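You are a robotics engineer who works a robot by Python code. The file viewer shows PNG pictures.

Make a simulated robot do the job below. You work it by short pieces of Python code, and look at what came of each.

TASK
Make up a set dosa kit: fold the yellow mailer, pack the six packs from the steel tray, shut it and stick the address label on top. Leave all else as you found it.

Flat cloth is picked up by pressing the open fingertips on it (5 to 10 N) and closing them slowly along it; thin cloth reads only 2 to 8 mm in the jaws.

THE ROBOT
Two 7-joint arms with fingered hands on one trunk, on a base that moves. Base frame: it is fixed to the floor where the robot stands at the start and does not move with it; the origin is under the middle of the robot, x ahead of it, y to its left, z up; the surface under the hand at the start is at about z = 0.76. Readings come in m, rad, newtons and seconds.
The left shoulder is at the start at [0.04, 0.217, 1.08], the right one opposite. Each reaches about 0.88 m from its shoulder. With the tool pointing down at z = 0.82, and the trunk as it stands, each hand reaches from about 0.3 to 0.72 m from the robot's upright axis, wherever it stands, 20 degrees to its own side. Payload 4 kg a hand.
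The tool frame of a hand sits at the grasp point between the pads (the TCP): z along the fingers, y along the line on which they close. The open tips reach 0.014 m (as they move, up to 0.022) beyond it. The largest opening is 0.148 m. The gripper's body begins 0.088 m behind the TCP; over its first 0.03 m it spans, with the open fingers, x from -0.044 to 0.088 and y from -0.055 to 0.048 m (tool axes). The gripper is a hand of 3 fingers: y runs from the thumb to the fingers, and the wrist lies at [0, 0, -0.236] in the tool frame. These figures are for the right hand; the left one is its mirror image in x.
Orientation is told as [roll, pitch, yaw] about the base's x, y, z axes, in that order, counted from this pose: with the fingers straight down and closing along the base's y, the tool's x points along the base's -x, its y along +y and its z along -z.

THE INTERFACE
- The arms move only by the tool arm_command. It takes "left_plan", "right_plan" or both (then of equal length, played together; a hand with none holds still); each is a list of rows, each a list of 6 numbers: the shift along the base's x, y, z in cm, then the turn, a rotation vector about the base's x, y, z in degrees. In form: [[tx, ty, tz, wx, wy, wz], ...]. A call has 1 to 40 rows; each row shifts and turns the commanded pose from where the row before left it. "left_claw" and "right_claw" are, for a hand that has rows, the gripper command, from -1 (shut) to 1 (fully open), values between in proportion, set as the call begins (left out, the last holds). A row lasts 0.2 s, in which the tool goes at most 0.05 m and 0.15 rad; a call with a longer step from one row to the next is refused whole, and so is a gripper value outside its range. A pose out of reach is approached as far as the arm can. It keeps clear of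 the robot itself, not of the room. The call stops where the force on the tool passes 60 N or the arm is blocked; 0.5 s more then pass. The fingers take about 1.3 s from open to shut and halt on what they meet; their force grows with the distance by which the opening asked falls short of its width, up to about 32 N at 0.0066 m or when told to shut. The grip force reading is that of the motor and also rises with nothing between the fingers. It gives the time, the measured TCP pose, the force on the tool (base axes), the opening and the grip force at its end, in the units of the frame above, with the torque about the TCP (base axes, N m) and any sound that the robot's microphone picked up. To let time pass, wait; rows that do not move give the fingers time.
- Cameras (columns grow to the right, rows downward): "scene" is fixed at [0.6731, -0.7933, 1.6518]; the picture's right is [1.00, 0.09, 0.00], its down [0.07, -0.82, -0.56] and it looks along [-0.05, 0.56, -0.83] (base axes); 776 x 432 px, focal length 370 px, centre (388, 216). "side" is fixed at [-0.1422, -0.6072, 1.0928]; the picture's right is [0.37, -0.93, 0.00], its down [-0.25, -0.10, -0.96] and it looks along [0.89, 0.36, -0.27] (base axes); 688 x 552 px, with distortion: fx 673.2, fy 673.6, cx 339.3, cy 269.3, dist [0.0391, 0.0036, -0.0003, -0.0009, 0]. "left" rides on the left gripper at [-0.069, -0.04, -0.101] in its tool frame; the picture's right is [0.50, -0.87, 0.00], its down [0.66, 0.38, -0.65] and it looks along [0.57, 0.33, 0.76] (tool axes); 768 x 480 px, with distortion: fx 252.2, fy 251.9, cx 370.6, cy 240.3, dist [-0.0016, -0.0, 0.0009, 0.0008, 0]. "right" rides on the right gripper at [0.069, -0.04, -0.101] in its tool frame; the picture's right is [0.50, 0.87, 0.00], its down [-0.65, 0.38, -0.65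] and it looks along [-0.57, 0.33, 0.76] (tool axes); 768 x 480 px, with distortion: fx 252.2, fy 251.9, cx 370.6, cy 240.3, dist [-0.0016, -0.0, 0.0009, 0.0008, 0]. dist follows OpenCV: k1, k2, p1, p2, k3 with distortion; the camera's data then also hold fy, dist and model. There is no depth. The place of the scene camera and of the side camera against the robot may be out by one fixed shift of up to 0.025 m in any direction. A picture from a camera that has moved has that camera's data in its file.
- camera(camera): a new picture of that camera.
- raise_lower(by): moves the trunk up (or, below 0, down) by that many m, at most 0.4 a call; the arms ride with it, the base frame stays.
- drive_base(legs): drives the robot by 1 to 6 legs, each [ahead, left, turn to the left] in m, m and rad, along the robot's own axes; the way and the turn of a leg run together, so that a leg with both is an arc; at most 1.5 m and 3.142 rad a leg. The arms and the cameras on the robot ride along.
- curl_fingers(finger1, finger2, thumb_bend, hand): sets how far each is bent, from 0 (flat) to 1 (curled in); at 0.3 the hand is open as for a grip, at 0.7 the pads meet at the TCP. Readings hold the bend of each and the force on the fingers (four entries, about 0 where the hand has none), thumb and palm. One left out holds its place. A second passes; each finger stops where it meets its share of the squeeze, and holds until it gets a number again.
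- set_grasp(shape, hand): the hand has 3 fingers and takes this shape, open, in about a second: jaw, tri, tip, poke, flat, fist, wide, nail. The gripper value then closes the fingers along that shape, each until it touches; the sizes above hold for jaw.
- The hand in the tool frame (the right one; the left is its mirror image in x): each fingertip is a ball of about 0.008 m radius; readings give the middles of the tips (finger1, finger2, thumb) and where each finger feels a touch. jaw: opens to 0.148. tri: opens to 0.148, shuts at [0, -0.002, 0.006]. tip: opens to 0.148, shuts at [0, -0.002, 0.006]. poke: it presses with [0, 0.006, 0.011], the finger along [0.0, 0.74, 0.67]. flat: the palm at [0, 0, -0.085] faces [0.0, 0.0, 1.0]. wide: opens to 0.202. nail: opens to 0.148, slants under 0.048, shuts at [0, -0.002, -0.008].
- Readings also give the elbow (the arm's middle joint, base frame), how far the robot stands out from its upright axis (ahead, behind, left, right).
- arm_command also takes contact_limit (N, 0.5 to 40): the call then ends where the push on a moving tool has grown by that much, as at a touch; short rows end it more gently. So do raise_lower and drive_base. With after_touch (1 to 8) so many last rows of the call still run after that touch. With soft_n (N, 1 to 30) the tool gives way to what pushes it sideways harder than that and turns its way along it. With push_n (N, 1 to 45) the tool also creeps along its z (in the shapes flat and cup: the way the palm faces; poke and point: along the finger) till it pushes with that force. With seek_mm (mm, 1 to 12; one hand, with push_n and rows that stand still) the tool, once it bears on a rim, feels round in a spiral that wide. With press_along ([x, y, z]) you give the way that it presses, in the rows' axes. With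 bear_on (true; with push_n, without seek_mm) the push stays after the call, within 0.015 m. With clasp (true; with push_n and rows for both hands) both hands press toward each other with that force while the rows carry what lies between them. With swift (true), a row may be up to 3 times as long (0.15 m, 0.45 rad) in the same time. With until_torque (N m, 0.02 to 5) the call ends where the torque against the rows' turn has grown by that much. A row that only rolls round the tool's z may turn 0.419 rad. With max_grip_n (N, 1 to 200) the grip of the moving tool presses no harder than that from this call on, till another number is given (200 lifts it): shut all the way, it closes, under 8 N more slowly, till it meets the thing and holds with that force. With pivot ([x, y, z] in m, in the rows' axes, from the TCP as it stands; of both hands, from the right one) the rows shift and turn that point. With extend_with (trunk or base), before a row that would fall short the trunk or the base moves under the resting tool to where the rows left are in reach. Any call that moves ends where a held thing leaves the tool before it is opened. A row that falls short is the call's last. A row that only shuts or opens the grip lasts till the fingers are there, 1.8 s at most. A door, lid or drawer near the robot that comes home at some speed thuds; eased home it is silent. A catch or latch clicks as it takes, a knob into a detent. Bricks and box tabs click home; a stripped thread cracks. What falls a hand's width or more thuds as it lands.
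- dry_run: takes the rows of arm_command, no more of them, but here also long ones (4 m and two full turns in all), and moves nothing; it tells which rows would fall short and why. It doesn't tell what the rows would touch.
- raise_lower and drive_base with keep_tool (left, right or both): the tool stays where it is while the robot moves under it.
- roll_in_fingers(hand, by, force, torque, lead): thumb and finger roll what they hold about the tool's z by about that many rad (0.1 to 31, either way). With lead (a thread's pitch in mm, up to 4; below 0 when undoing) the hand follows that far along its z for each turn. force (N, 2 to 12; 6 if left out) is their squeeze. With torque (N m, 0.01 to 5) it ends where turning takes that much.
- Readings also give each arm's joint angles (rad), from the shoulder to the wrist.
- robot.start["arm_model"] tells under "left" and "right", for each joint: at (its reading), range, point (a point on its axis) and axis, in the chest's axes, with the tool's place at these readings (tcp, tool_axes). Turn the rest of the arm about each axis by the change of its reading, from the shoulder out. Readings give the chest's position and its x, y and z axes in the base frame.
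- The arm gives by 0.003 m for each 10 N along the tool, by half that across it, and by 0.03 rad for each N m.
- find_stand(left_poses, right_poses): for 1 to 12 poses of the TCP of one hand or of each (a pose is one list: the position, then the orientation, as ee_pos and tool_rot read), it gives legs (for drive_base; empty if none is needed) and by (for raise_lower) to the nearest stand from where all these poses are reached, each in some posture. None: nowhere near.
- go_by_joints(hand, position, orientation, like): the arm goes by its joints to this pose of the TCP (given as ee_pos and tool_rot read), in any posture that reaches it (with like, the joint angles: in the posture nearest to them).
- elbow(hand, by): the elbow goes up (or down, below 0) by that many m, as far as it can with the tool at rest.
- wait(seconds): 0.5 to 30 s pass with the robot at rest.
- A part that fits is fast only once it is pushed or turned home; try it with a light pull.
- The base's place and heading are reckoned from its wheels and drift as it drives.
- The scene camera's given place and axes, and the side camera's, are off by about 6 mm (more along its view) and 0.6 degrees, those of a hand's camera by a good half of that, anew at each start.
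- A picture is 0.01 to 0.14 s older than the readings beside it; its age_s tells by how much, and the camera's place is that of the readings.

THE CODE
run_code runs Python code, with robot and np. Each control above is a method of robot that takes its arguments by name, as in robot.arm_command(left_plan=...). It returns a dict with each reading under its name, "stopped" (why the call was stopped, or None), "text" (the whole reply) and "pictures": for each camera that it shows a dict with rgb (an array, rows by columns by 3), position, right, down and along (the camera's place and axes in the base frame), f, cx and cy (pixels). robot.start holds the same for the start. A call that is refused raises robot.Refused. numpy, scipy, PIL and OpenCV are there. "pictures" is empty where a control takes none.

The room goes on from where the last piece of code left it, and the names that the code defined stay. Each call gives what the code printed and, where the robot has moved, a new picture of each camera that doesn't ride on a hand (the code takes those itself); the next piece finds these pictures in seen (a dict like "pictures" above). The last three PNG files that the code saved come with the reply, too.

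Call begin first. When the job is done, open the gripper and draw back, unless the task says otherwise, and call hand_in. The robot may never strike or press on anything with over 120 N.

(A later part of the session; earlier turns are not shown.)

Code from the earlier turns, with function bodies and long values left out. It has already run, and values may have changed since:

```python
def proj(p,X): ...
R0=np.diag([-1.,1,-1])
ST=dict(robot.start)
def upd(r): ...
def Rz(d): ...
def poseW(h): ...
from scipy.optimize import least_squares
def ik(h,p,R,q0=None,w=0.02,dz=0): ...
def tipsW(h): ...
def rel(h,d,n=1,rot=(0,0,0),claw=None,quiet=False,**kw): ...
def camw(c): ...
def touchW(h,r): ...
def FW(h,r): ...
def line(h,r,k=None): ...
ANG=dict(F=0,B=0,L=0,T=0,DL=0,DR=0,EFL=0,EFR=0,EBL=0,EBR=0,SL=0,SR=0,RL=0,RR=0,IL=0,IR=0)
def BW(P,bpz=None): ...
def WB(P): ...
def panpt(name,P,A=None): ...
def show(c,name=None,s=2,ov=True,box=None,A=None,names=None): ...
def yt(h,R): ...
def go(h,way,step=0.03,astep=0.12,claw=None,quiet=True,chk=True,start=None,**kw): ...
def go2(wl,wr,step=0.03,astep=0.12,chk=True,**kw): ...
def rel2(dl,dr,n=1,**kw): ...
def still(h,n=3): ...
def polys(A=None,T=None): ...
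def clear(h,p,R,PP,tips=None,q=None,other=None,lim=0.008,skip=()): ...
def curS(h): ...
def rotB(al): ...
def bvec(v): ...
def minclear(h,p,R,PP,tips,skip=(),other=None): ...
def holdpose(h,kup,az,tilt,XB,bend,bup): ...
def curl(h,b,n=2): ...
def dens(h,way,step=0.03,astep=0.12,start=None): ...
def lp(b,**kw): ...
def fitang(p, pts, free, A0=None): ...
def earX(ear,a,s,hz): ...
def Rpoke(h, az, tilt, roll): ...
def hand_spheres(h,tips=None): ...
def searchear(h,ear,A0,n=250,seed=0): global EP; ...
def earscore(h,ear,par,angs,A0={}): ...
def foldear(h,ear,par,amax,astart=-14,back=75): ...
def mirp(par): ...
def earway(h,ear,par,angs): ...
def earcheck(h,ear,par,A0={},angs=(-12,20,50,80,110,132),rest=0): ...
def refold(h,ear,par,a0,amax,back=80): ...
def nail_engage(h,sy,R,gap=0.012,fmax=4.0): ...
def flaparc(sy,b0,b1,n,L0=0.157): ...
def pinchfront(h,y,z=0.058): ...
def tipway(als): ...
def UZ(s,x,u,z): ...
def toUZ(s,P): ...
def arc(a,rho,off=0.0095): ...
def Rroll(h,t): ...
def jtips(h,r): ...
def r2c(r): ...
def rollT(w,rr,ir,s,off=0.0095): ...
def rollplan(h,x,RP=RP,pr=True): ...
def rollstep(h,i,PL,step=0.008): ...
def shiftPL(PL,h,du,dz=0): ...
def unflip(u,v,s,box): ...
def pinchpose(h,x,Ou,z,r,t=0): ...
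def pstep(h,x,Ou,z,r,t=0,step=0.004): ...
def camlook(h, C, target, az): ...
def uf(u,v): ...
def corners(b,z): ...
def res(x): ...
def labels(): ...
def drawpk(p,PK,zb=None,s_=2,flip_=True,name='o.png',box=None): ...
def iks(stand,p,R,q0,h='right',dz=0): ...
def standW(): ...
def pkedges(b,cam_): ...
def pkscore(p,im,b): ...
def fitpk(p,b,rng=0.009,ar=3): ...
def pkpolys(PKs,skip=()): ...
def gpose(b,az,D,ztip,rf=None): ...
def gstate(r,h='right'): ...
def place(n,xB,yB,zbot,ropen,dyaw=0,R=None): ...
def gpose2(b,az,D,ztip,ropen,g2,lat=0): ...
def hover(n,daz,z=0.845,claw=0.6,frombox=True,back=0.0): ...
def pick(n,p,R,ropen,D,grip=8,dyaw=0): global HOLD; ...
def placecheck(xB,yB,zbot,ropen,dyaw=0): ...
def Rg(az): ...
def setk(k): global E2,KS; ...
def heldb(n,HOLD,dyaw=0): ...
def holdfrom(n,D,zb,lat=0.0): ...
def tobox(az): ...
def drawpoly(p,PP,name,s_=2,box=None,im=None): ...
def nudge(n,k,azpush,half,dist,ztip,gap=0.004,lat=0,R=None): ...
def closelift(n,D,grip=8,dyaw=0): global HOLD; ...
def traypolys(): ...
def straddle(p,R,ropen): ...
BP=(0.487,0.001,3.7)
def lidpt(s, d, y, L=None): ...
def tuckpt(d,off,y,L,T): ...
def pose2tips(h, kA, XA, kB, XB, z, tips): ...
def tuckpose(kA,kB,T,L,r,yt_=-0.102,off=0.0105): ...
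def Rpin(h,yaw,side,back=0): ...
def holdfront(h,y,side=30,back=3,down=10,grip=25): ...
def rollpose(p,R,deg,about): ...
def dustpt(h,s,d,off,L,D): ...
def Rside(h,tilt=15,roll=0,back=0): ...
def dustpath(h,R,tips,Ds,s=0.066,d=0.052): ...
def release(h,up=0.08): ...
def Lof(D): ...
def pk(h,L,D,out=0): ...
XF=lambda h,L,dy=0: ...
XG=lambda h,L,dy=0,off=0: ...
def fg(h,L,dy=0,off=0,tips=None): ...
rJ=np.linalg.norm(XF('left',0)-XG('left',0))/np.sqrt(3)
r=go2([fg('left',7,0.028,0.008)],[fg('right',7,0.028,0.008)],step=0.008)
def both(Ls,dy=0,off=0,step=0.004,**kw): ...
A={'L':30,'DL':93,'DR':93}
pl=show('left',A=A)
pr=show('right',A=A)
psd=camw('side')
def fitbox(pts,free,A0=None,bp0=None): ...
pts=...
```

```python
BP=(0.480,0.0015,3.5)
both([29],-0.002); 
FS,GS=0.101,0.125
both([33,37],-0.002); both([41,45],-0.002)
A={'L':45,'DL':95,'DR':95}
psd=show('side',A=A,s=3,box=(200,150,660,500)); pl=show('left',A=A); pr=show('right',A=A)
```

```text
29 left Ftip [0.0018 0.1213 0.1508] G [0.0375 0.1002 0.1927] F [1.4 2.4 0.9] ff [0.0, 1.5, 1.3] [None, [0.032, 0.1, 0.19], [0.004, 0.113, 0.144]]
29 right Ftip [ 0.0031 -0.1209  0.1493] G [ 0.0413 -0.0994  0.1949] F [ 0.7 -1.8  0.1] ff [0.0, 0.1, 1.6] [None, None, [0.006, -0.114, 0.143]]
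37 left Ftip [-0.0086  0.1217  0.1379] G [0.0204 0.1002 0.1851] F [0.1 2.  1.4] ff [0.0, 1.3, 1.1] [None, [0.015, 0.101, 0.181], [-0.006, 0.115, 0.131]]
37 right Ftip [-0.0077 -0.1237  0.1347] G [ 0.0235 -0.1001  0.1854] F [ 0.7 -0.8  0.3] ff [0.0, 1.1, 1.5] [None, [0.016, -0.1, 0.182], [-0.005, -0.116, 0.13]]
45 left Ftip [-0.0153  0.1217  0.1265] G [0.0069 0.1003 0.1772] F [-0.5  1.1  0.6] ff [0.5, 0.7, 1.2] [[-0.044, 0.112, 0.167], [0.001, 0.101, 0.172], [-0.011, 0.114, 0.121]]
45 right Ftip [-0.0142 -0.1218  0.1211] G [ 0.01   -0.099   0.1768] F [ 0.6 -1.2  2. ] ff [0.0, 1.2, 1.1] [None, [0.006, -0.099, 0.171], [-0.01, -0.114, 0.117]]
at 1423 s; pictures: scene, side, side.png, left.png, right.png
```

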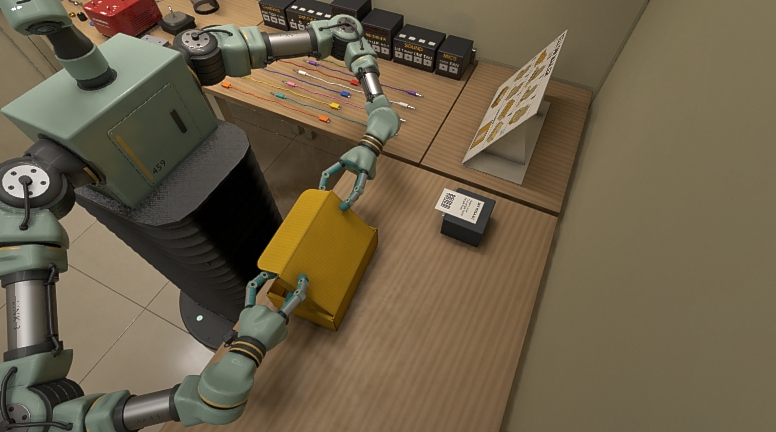

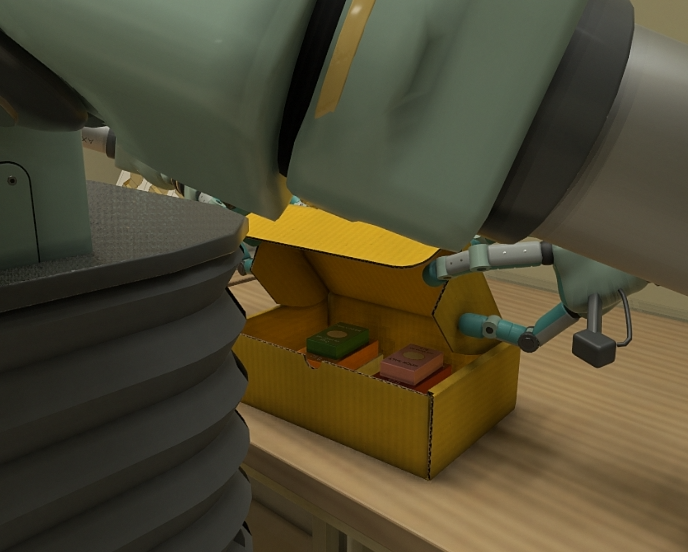

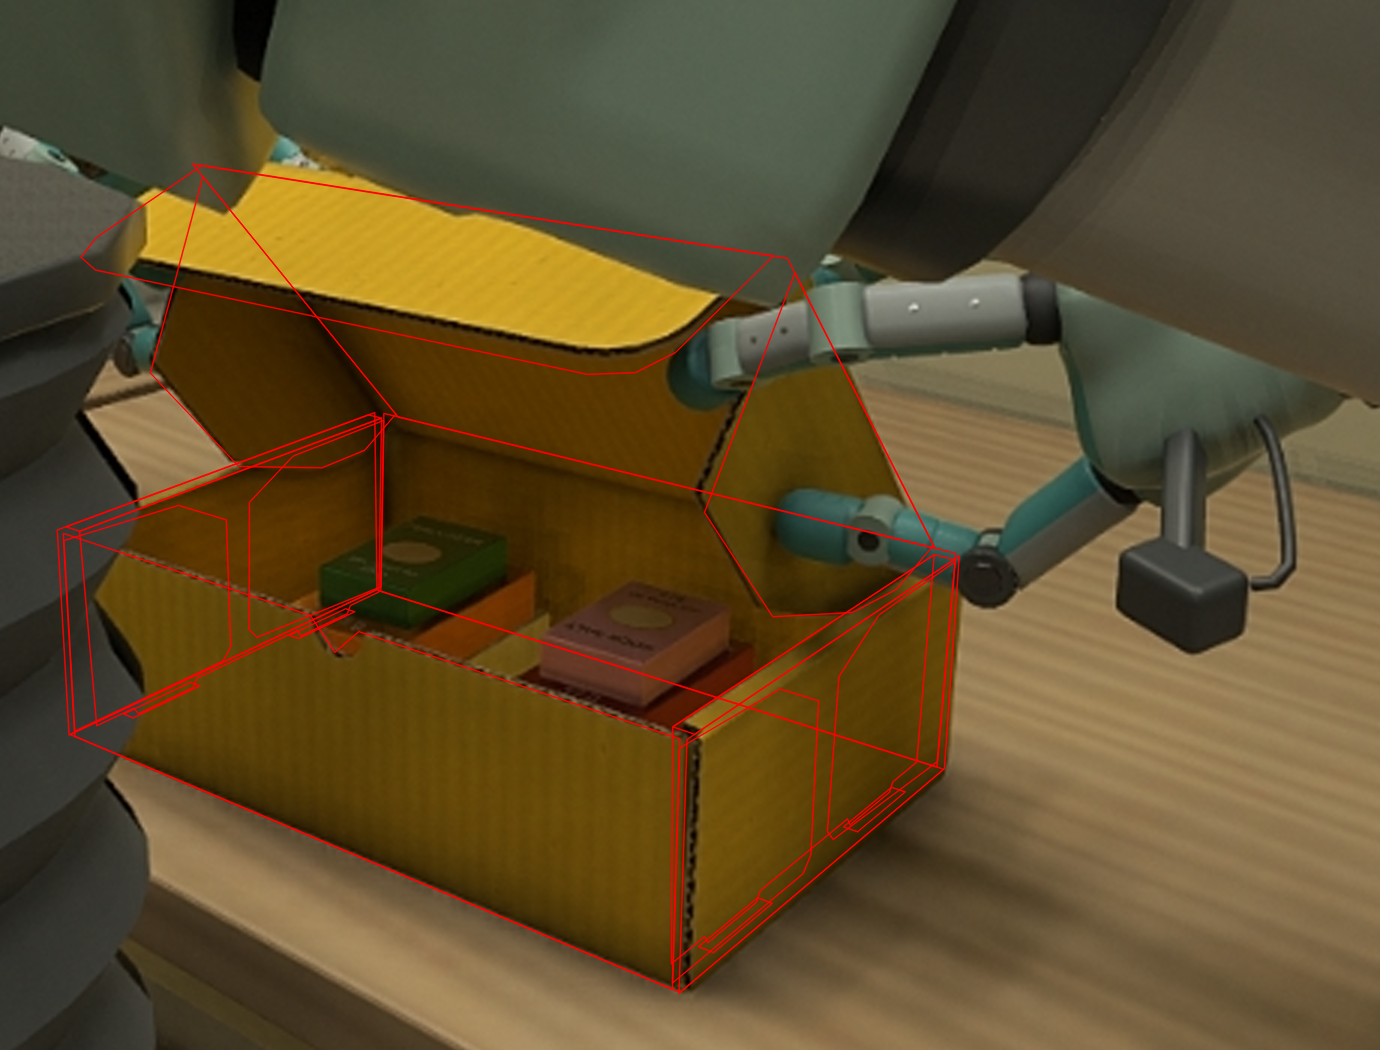

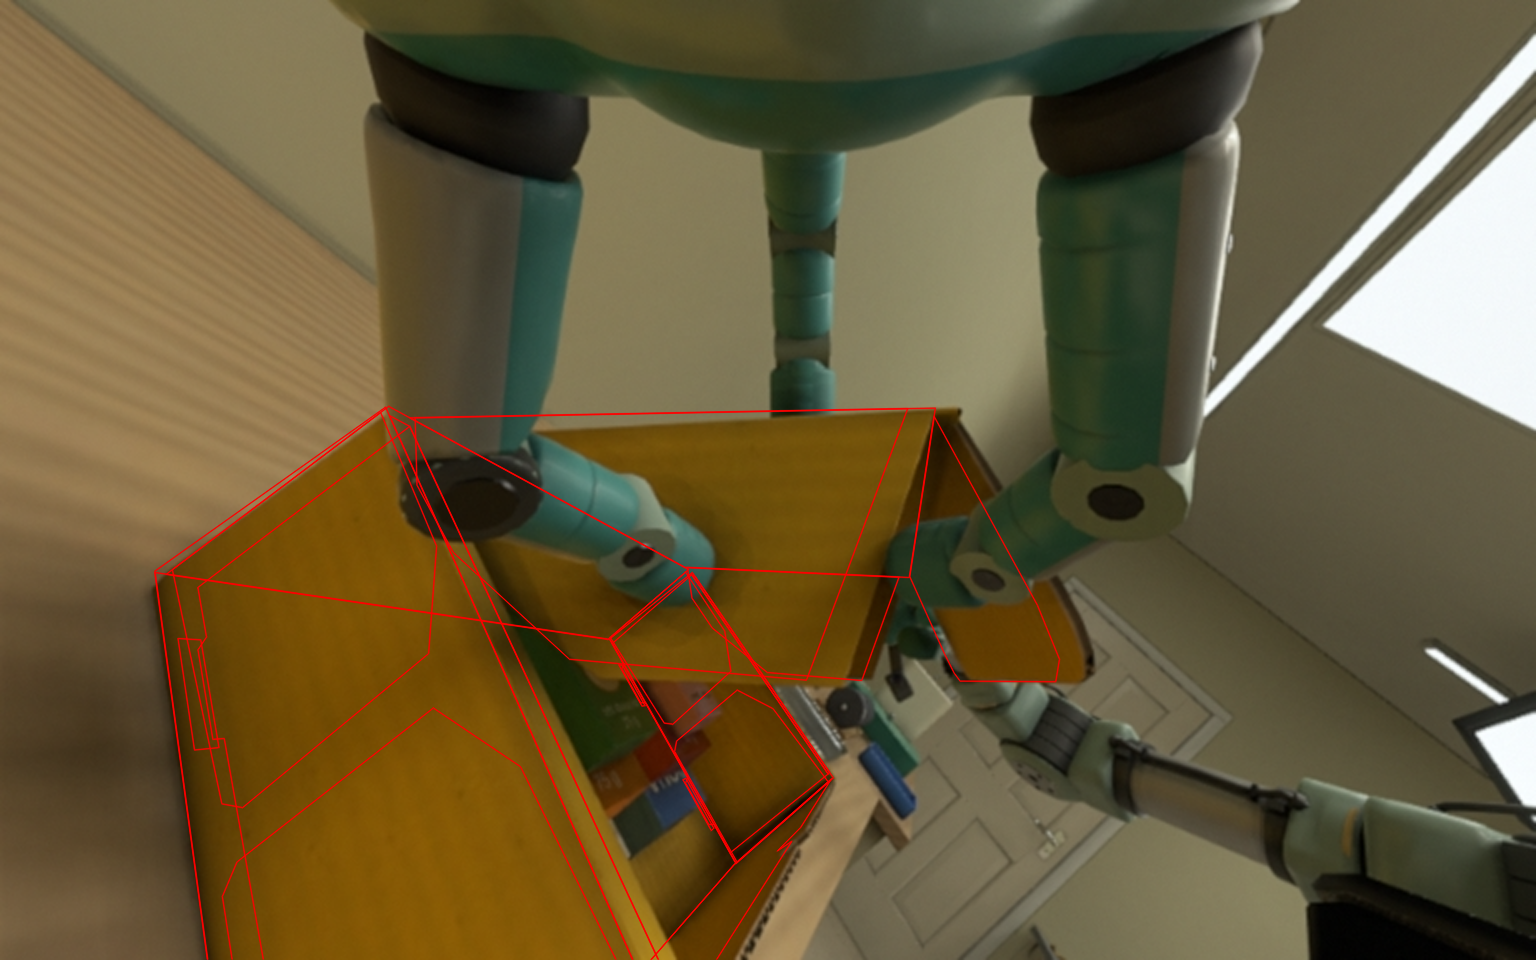

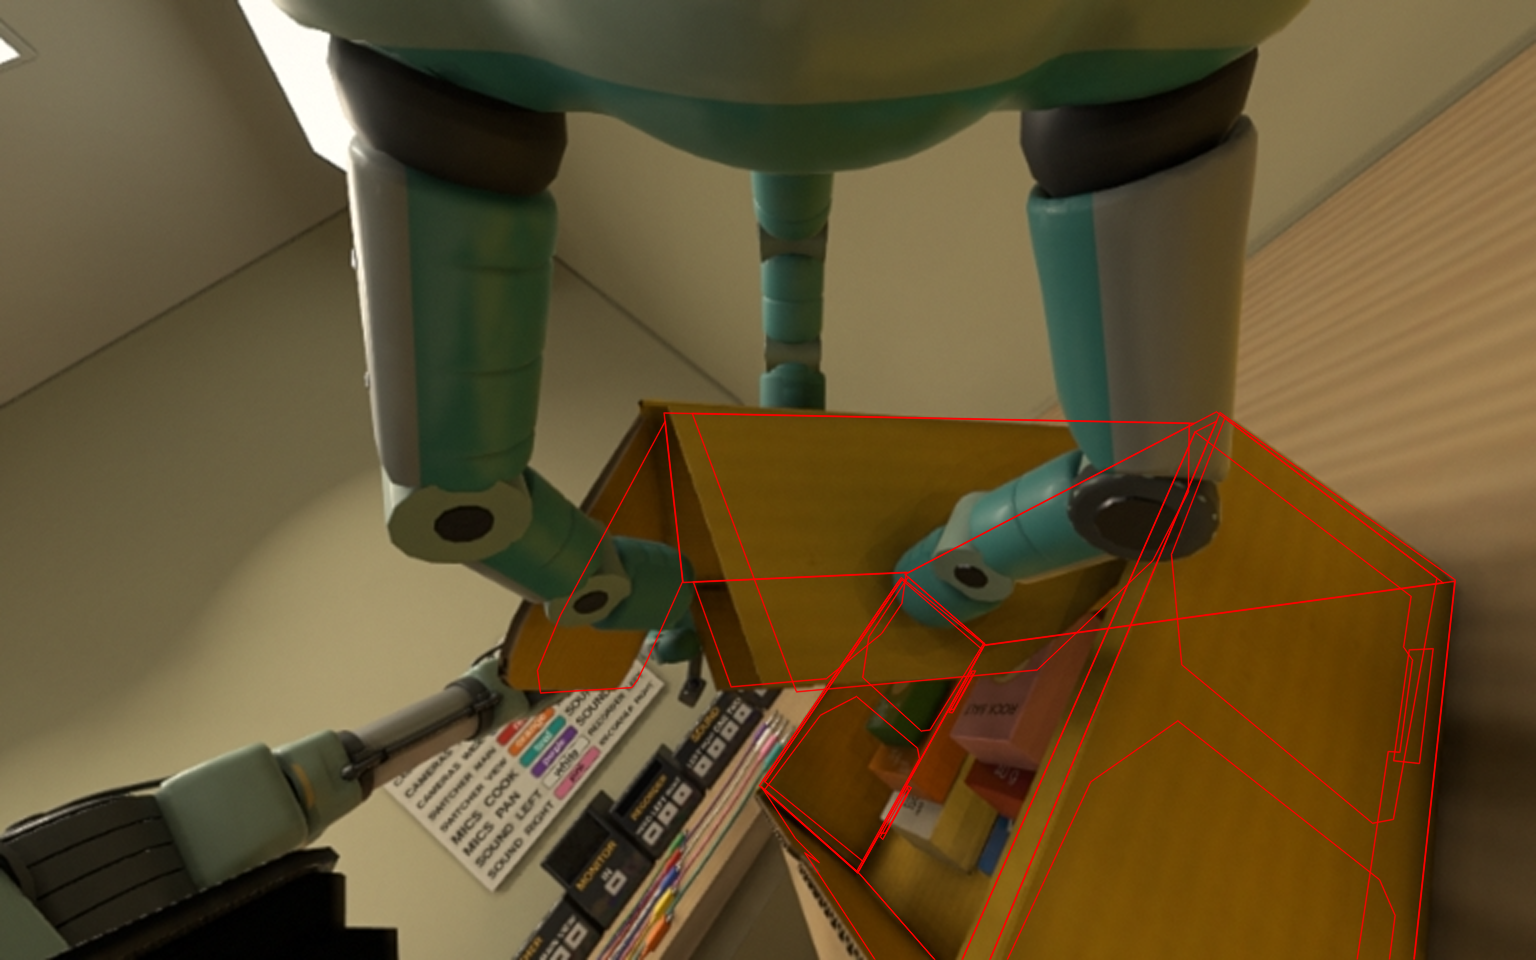

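```python
BP=(0.478,0.0015,3.5); FS,GS=0.104,0.128
both([48,52],-0.001); both([56,59],0.0)
A={'L':57,'DL':93,'DR':93}
psd=show('side',A=A,s=3,box=(200,150,660,500)); pl=show('left',A=A); pr=show('right',A=A)
```

```text
52 left Ftip [-0.0193  0.1226  0.1128] G [-0.0033  0.101   0.1658] F [0.1 0.8 1. ] ff [0.1, 0.9, 1.3] [None, [-0.009, 0.101, 0.161], [-0.015, 0.116, 0.109]]
52 right Ftip [-0.0237 -0.1236  0.11  ] G [-0.0057 -0.1016  0.167 ] F [ 1.3 -1.  -0.4] ff [0.1, 1.3, 1.3] [None, [-0.011, -0.102, 0.163], [-0.018, -0.117, 0.106]]
59 left Ftip [-0.0268  0.1233  0.1006] G [-0.0159  0.1021  0.1546] F [1.8 1.4 0.6] ff [0.0, 1.4, 1.3] [None, [-0.019, 0.102, 0.148], [-0.021, 0.116, 0.096]]
59 right Ftip [-0.0235 -0.1242  0.0964] G [-0.013  -0.1022  0.1553] F [-0.5 -1.3 -0.1] ff [0.0, 0.1, 1.4] [None, None, [-0.018, -0.117, 0.093]]
at 1428 s; pictures: scene, side, side.png, left.png, right.png
```

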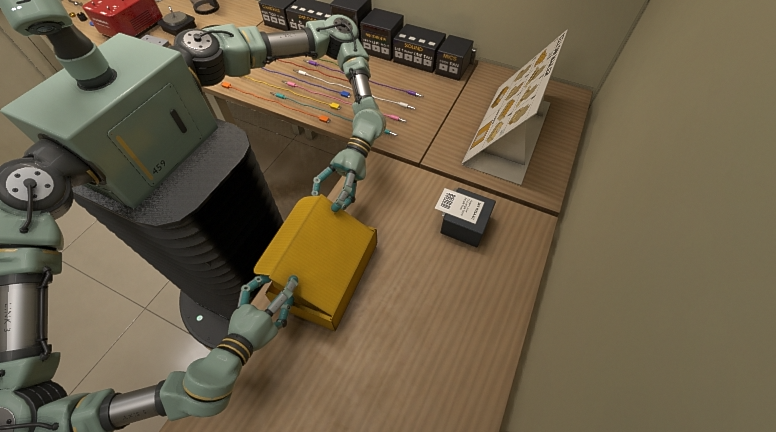

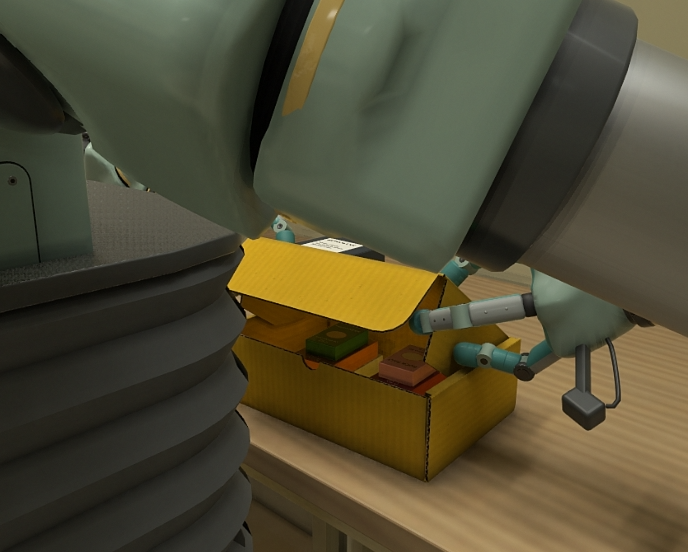

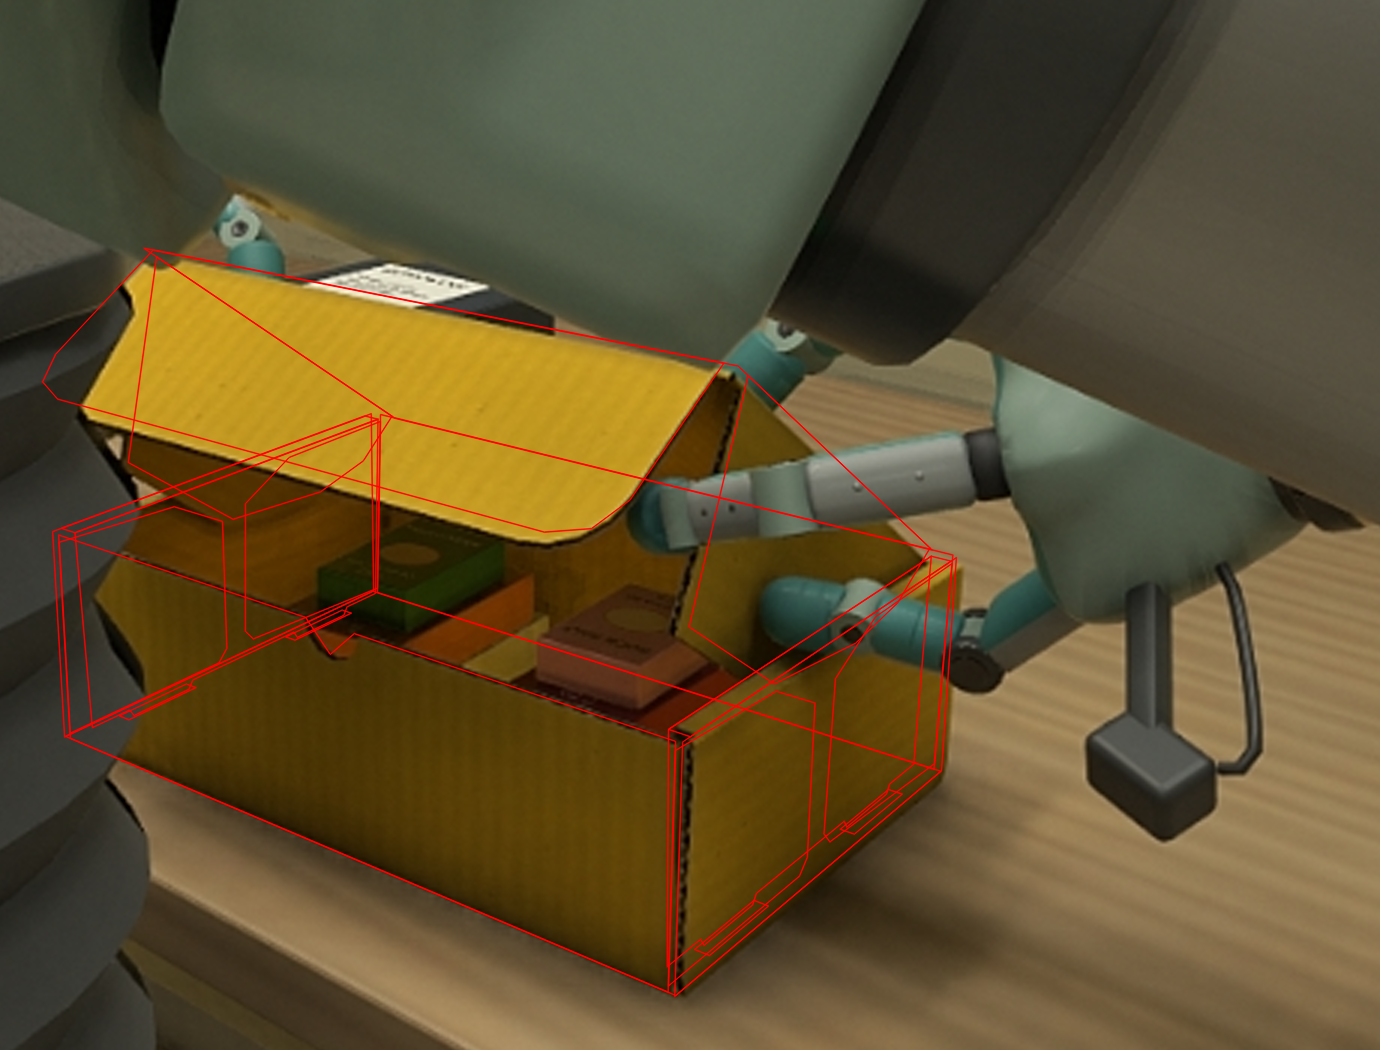

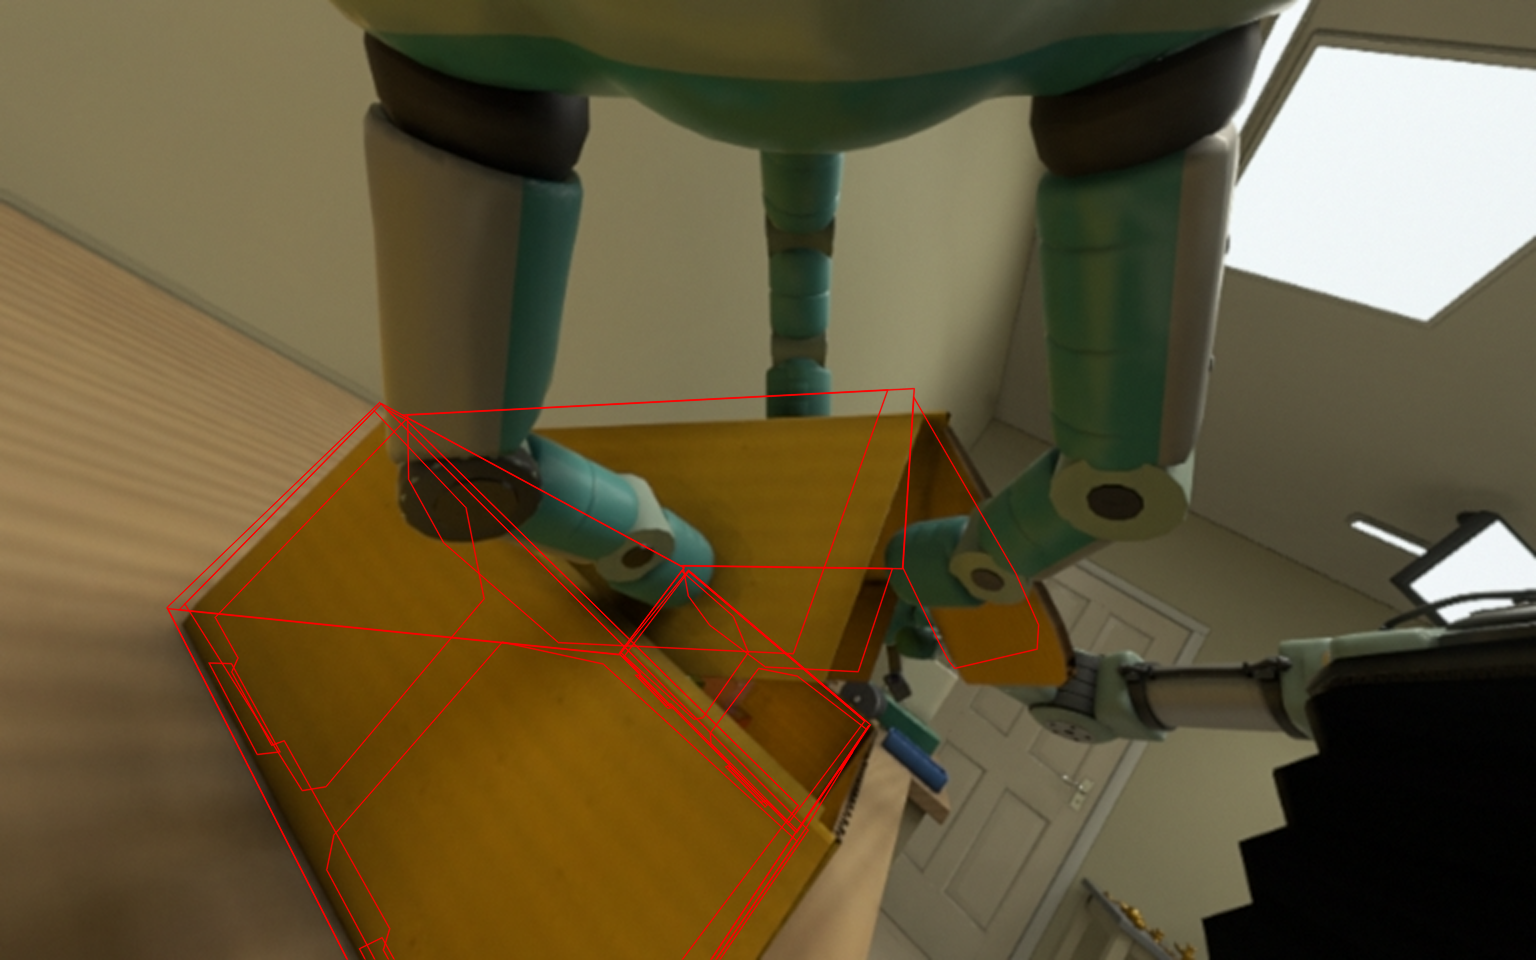

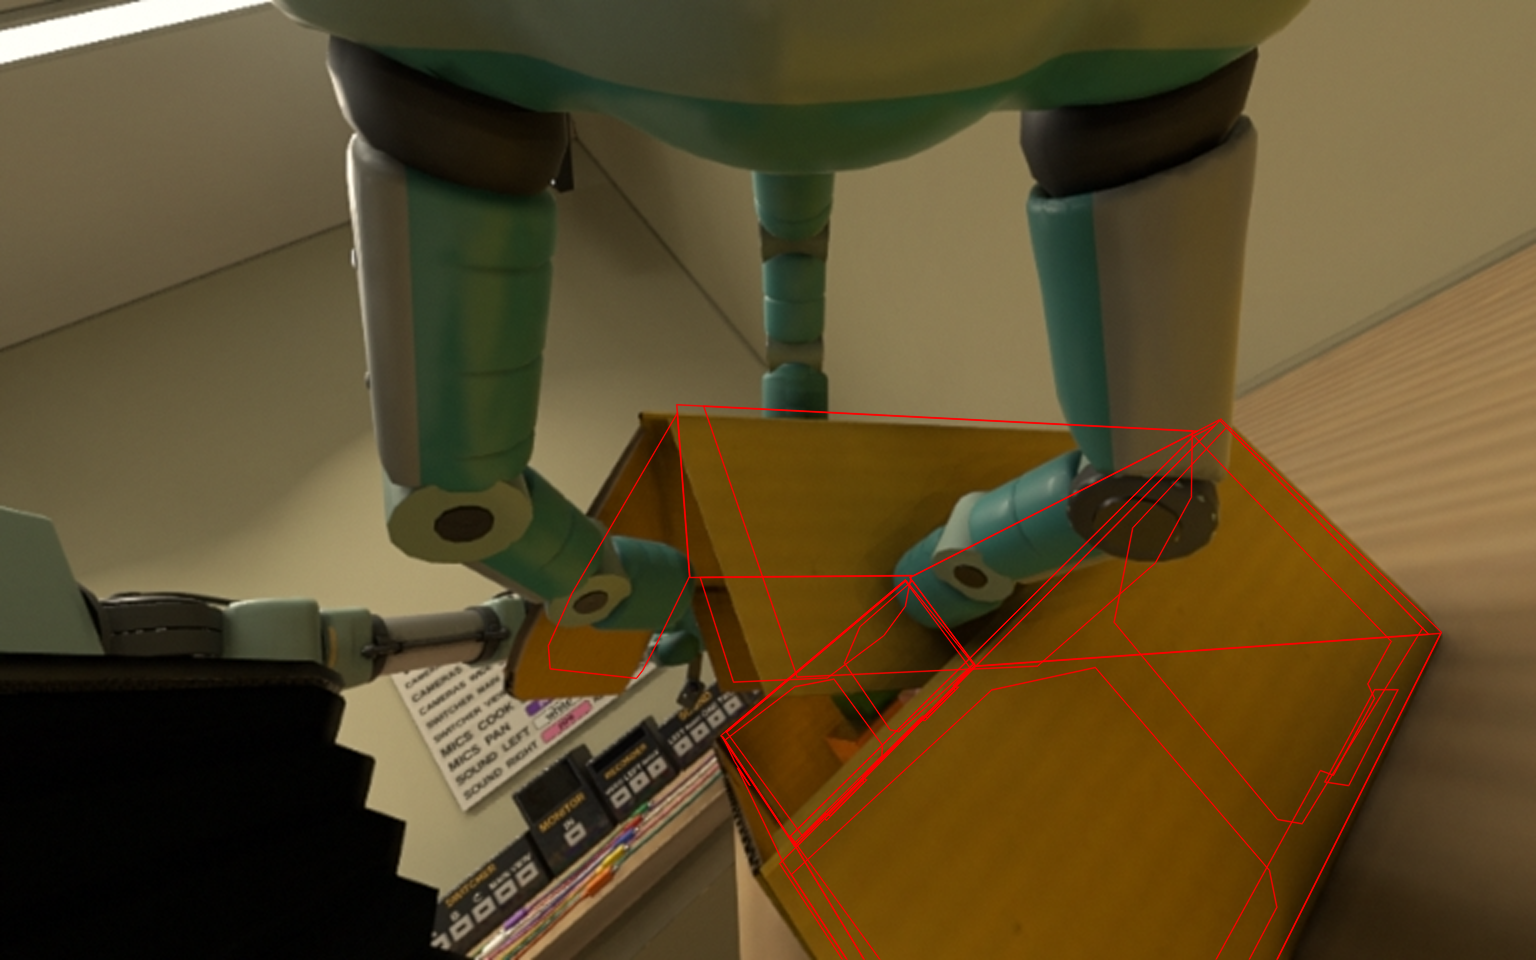

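```python
r=rel2(bvec([0,0.005,0]),bvec([-0.001,-0.004,-0.001]),n=3); line('left',r); line('right',r)
p,R=poseW('left')
r=go('left',[(p+bvec([0.001,0.006,0.003]),R),(p+bvec([0.002,0.03,0.004]),R),(p+bvec([0.0,0.09,0.02]),R)],step=0.006); line('left',r); line('right',r)
A={'L':58,'DL':90,'DR':90}
psc=show('scene',s=5,box=(230,160,420,350),A=A); pl=show('left',A=A); psd=show('side',A=A,s=3,box=(200,150,660,500)); pr=camw('right')
```

```text
tip [[0.3972, 0.1145, 0.8964], [0.4568, 0.1075, 0.9175], [0.4447, 0.1294, 0.8578]] F [0.  0.4 0.6] ff [0.0, 0.0, 0.0, 0.0] touch None  []
tip [[0.4114, -0.1202, 0.8951], [0.4698, -0.1062, 0.915], [0.4627, -0.1295, 0.856]] F [-0.3  0.1  1.8] ff [0.0, 0.6, 0.7, 0.0] touch [None, [0.4664, -0.105, 0.9103], [0.468, -0.1215, 0.8515]]  []
tip [[0.3891, 0.2043, 0.9168], [0.4494, 0.1971, 0.9382], [0.4383, 0.2201, 0.8785]] F [-0.6 -0.9 -0.6] ff [0.0, 0.0, 0.1, 0.0] touch None  []
tip [[0.4115, -0.1201, 0.8951], [0.4712, -0.105, 0.9152], [0.4628, -0.1293, 0.856]] F [ 0.2 -0.7  1. ] ff [0.0, 1.6, 0.7, 0.0] touch [None, [0.4675, -0.1063, 0.9098], [0.4674, -0.1213, 0.8527]]  []
at 1433 s; pictures: scene, side, scene.png, left.png, side.png
```

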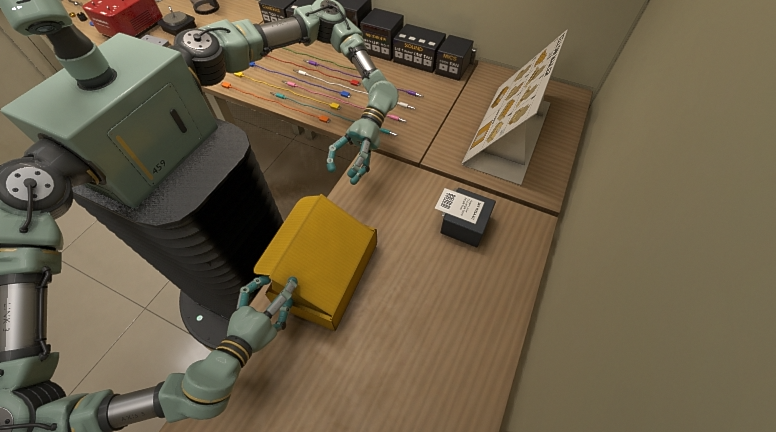

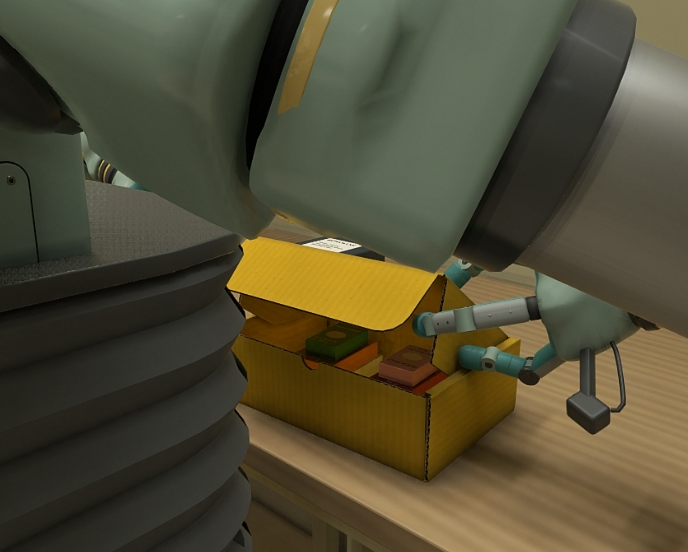

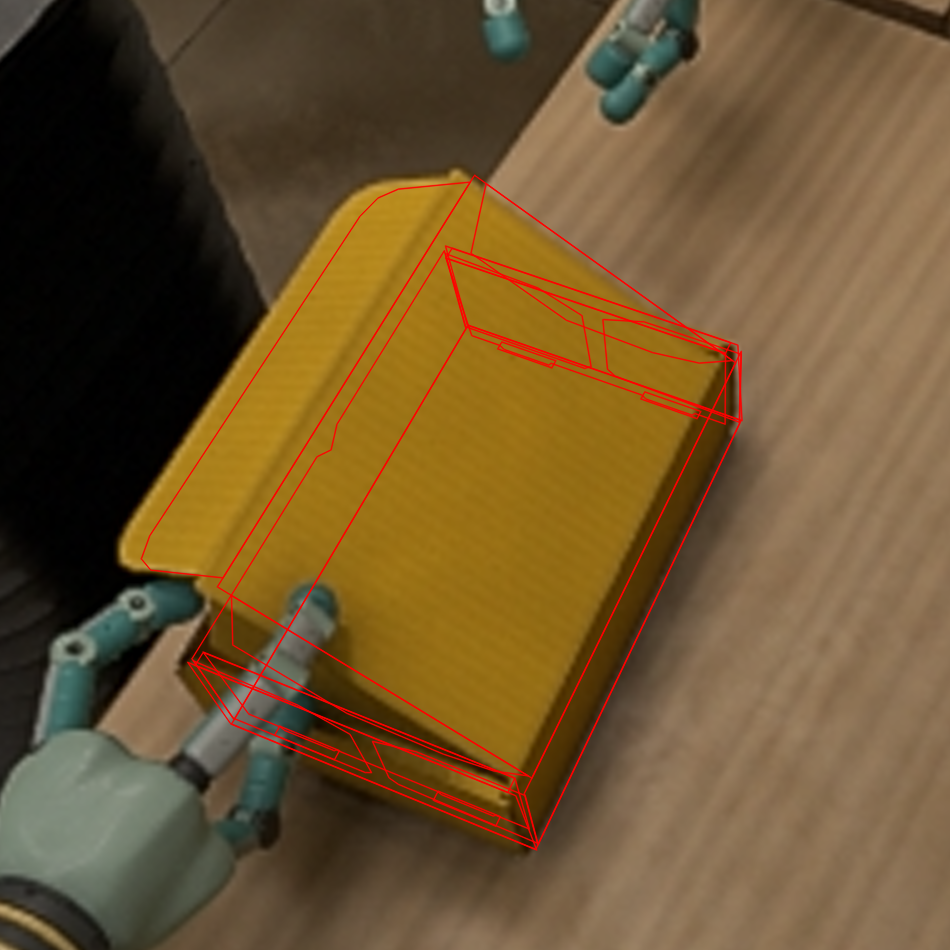

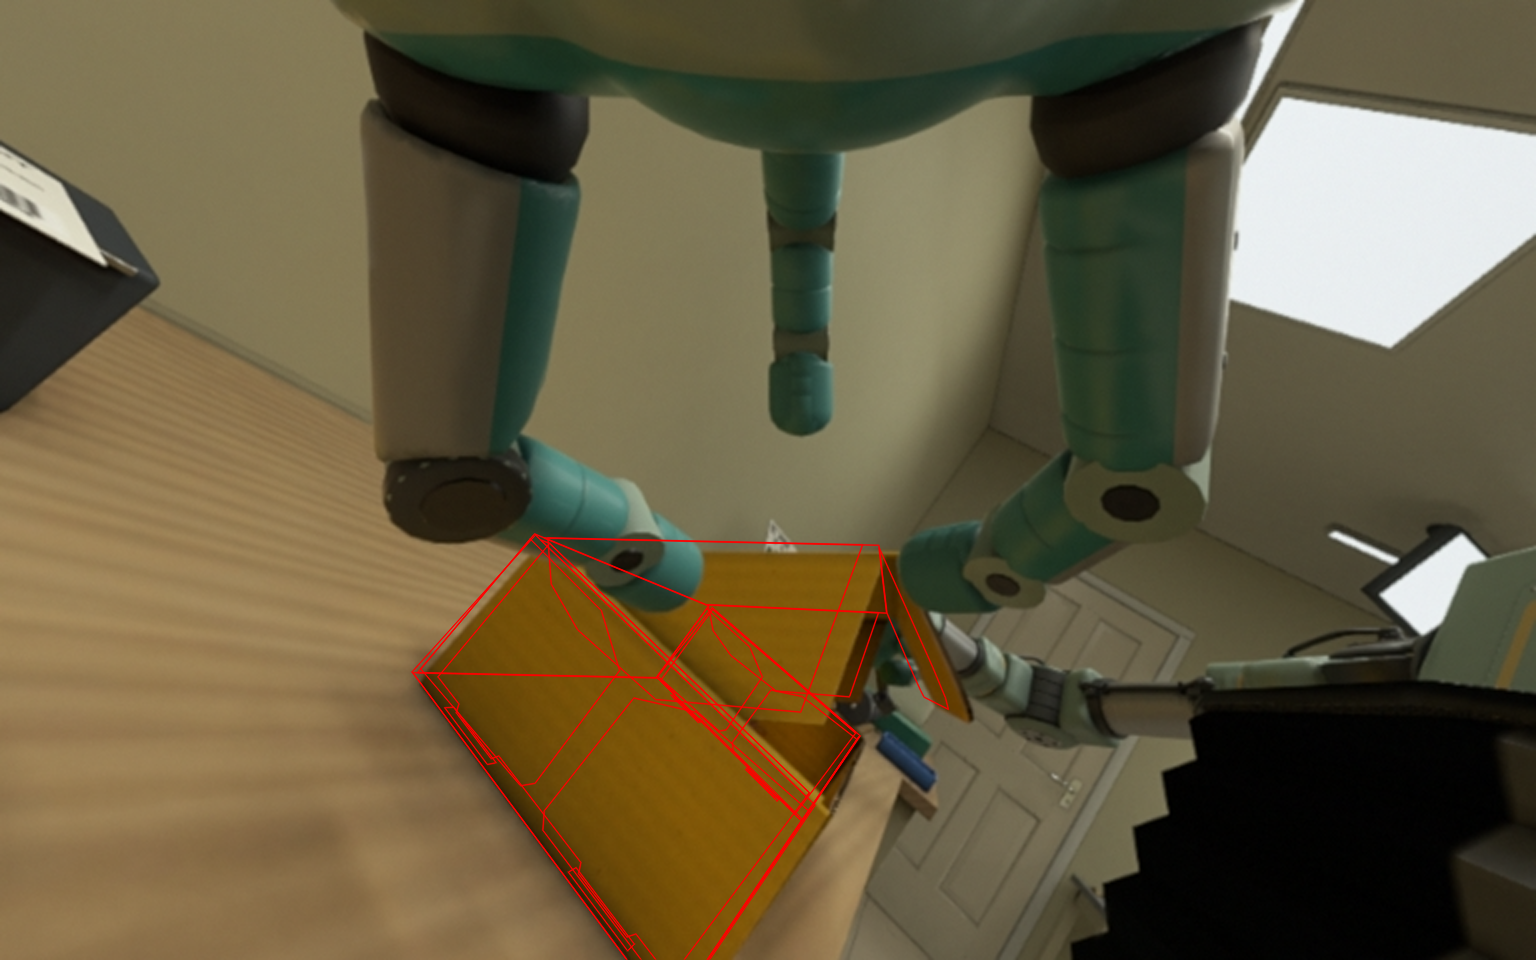

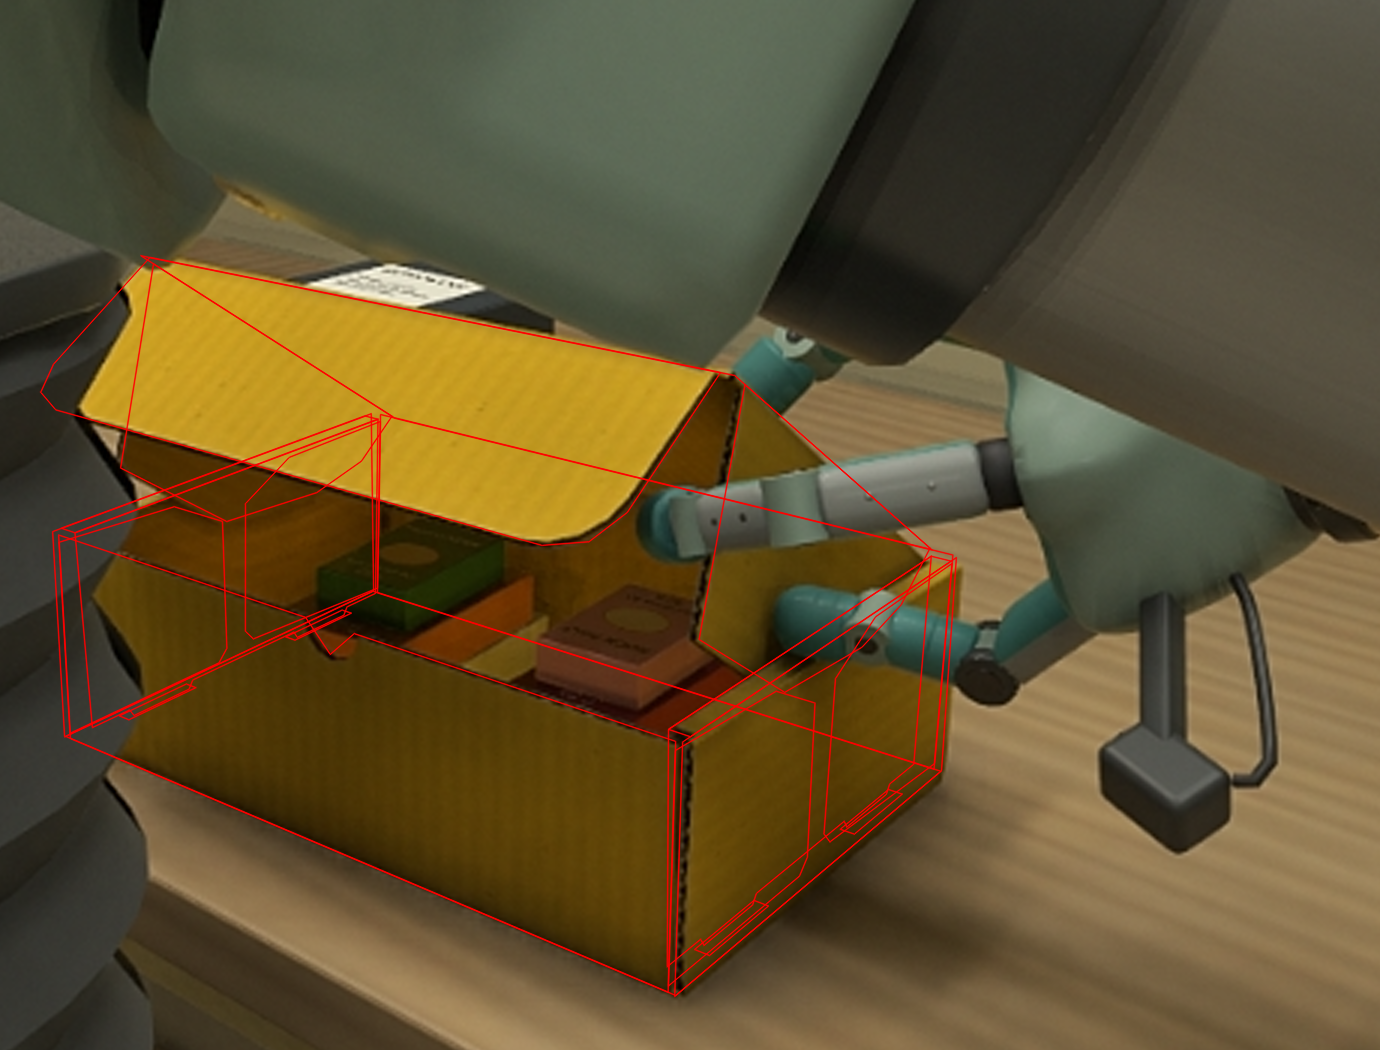

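```python
BP=(0.474,0.000,3.5); ANG.update(B=90.5,L=55,DL=90,DR=90,T=66)
h='left'
Rtop=Rz(BP[2])@Rz(150)@R0
way=[(BW([-0.04,0.2,0.24]),poseW(h)[1]),(BW([-0.085,0.10,0.245]),Rtop)]
PP=polys(); q=None; rT=0.068
for pp,RR in dens(h,way,0.02,0.2):
    q,e1,e2=ik(h,pp,RR,q); c=clear(h,pp,RR,PP,jtips(h,rT),q,other=curS('right'),lim=0.02)
    if c: print(WB(pp).round(3),c)
go(h,way[:1]); go(h,way[1:],claw=r2c(rT)); r=still(h); gstate(r,h); line('right',r); print(ST['left_joint angles'])
pl=show('left'); pr=show('right'); psc=show('scene',s=5,box=(230,160,420,350))
```

```text
r [0.0674 0.0689 0.0685] z [0.005 0.006 0.007] ff [0.0, 0.0, 0.0, 0.0, 0.0, 0.1] w 0.1194 F [-0.1  0.   0.1] 
tip [[0.4111, -0.1204, 0.8953], [0.4703, -0.1057, 0.9153], [0.4621, -0.1294, 0.8561]] F [ 0.6 -0.7  1.3] ff [0.1, 1.3, 1.2, 0.0] touch [None, [0.4668, -0.1063, 0.9098], [0.4663, -0.1204, 0.8527]]  []
[2.14, 0.482, -1.88, 2.169, -1.609, 1.527, 2.197]
at 1439 s; pictures: scene, side, left.png, right.png, scene.png
```

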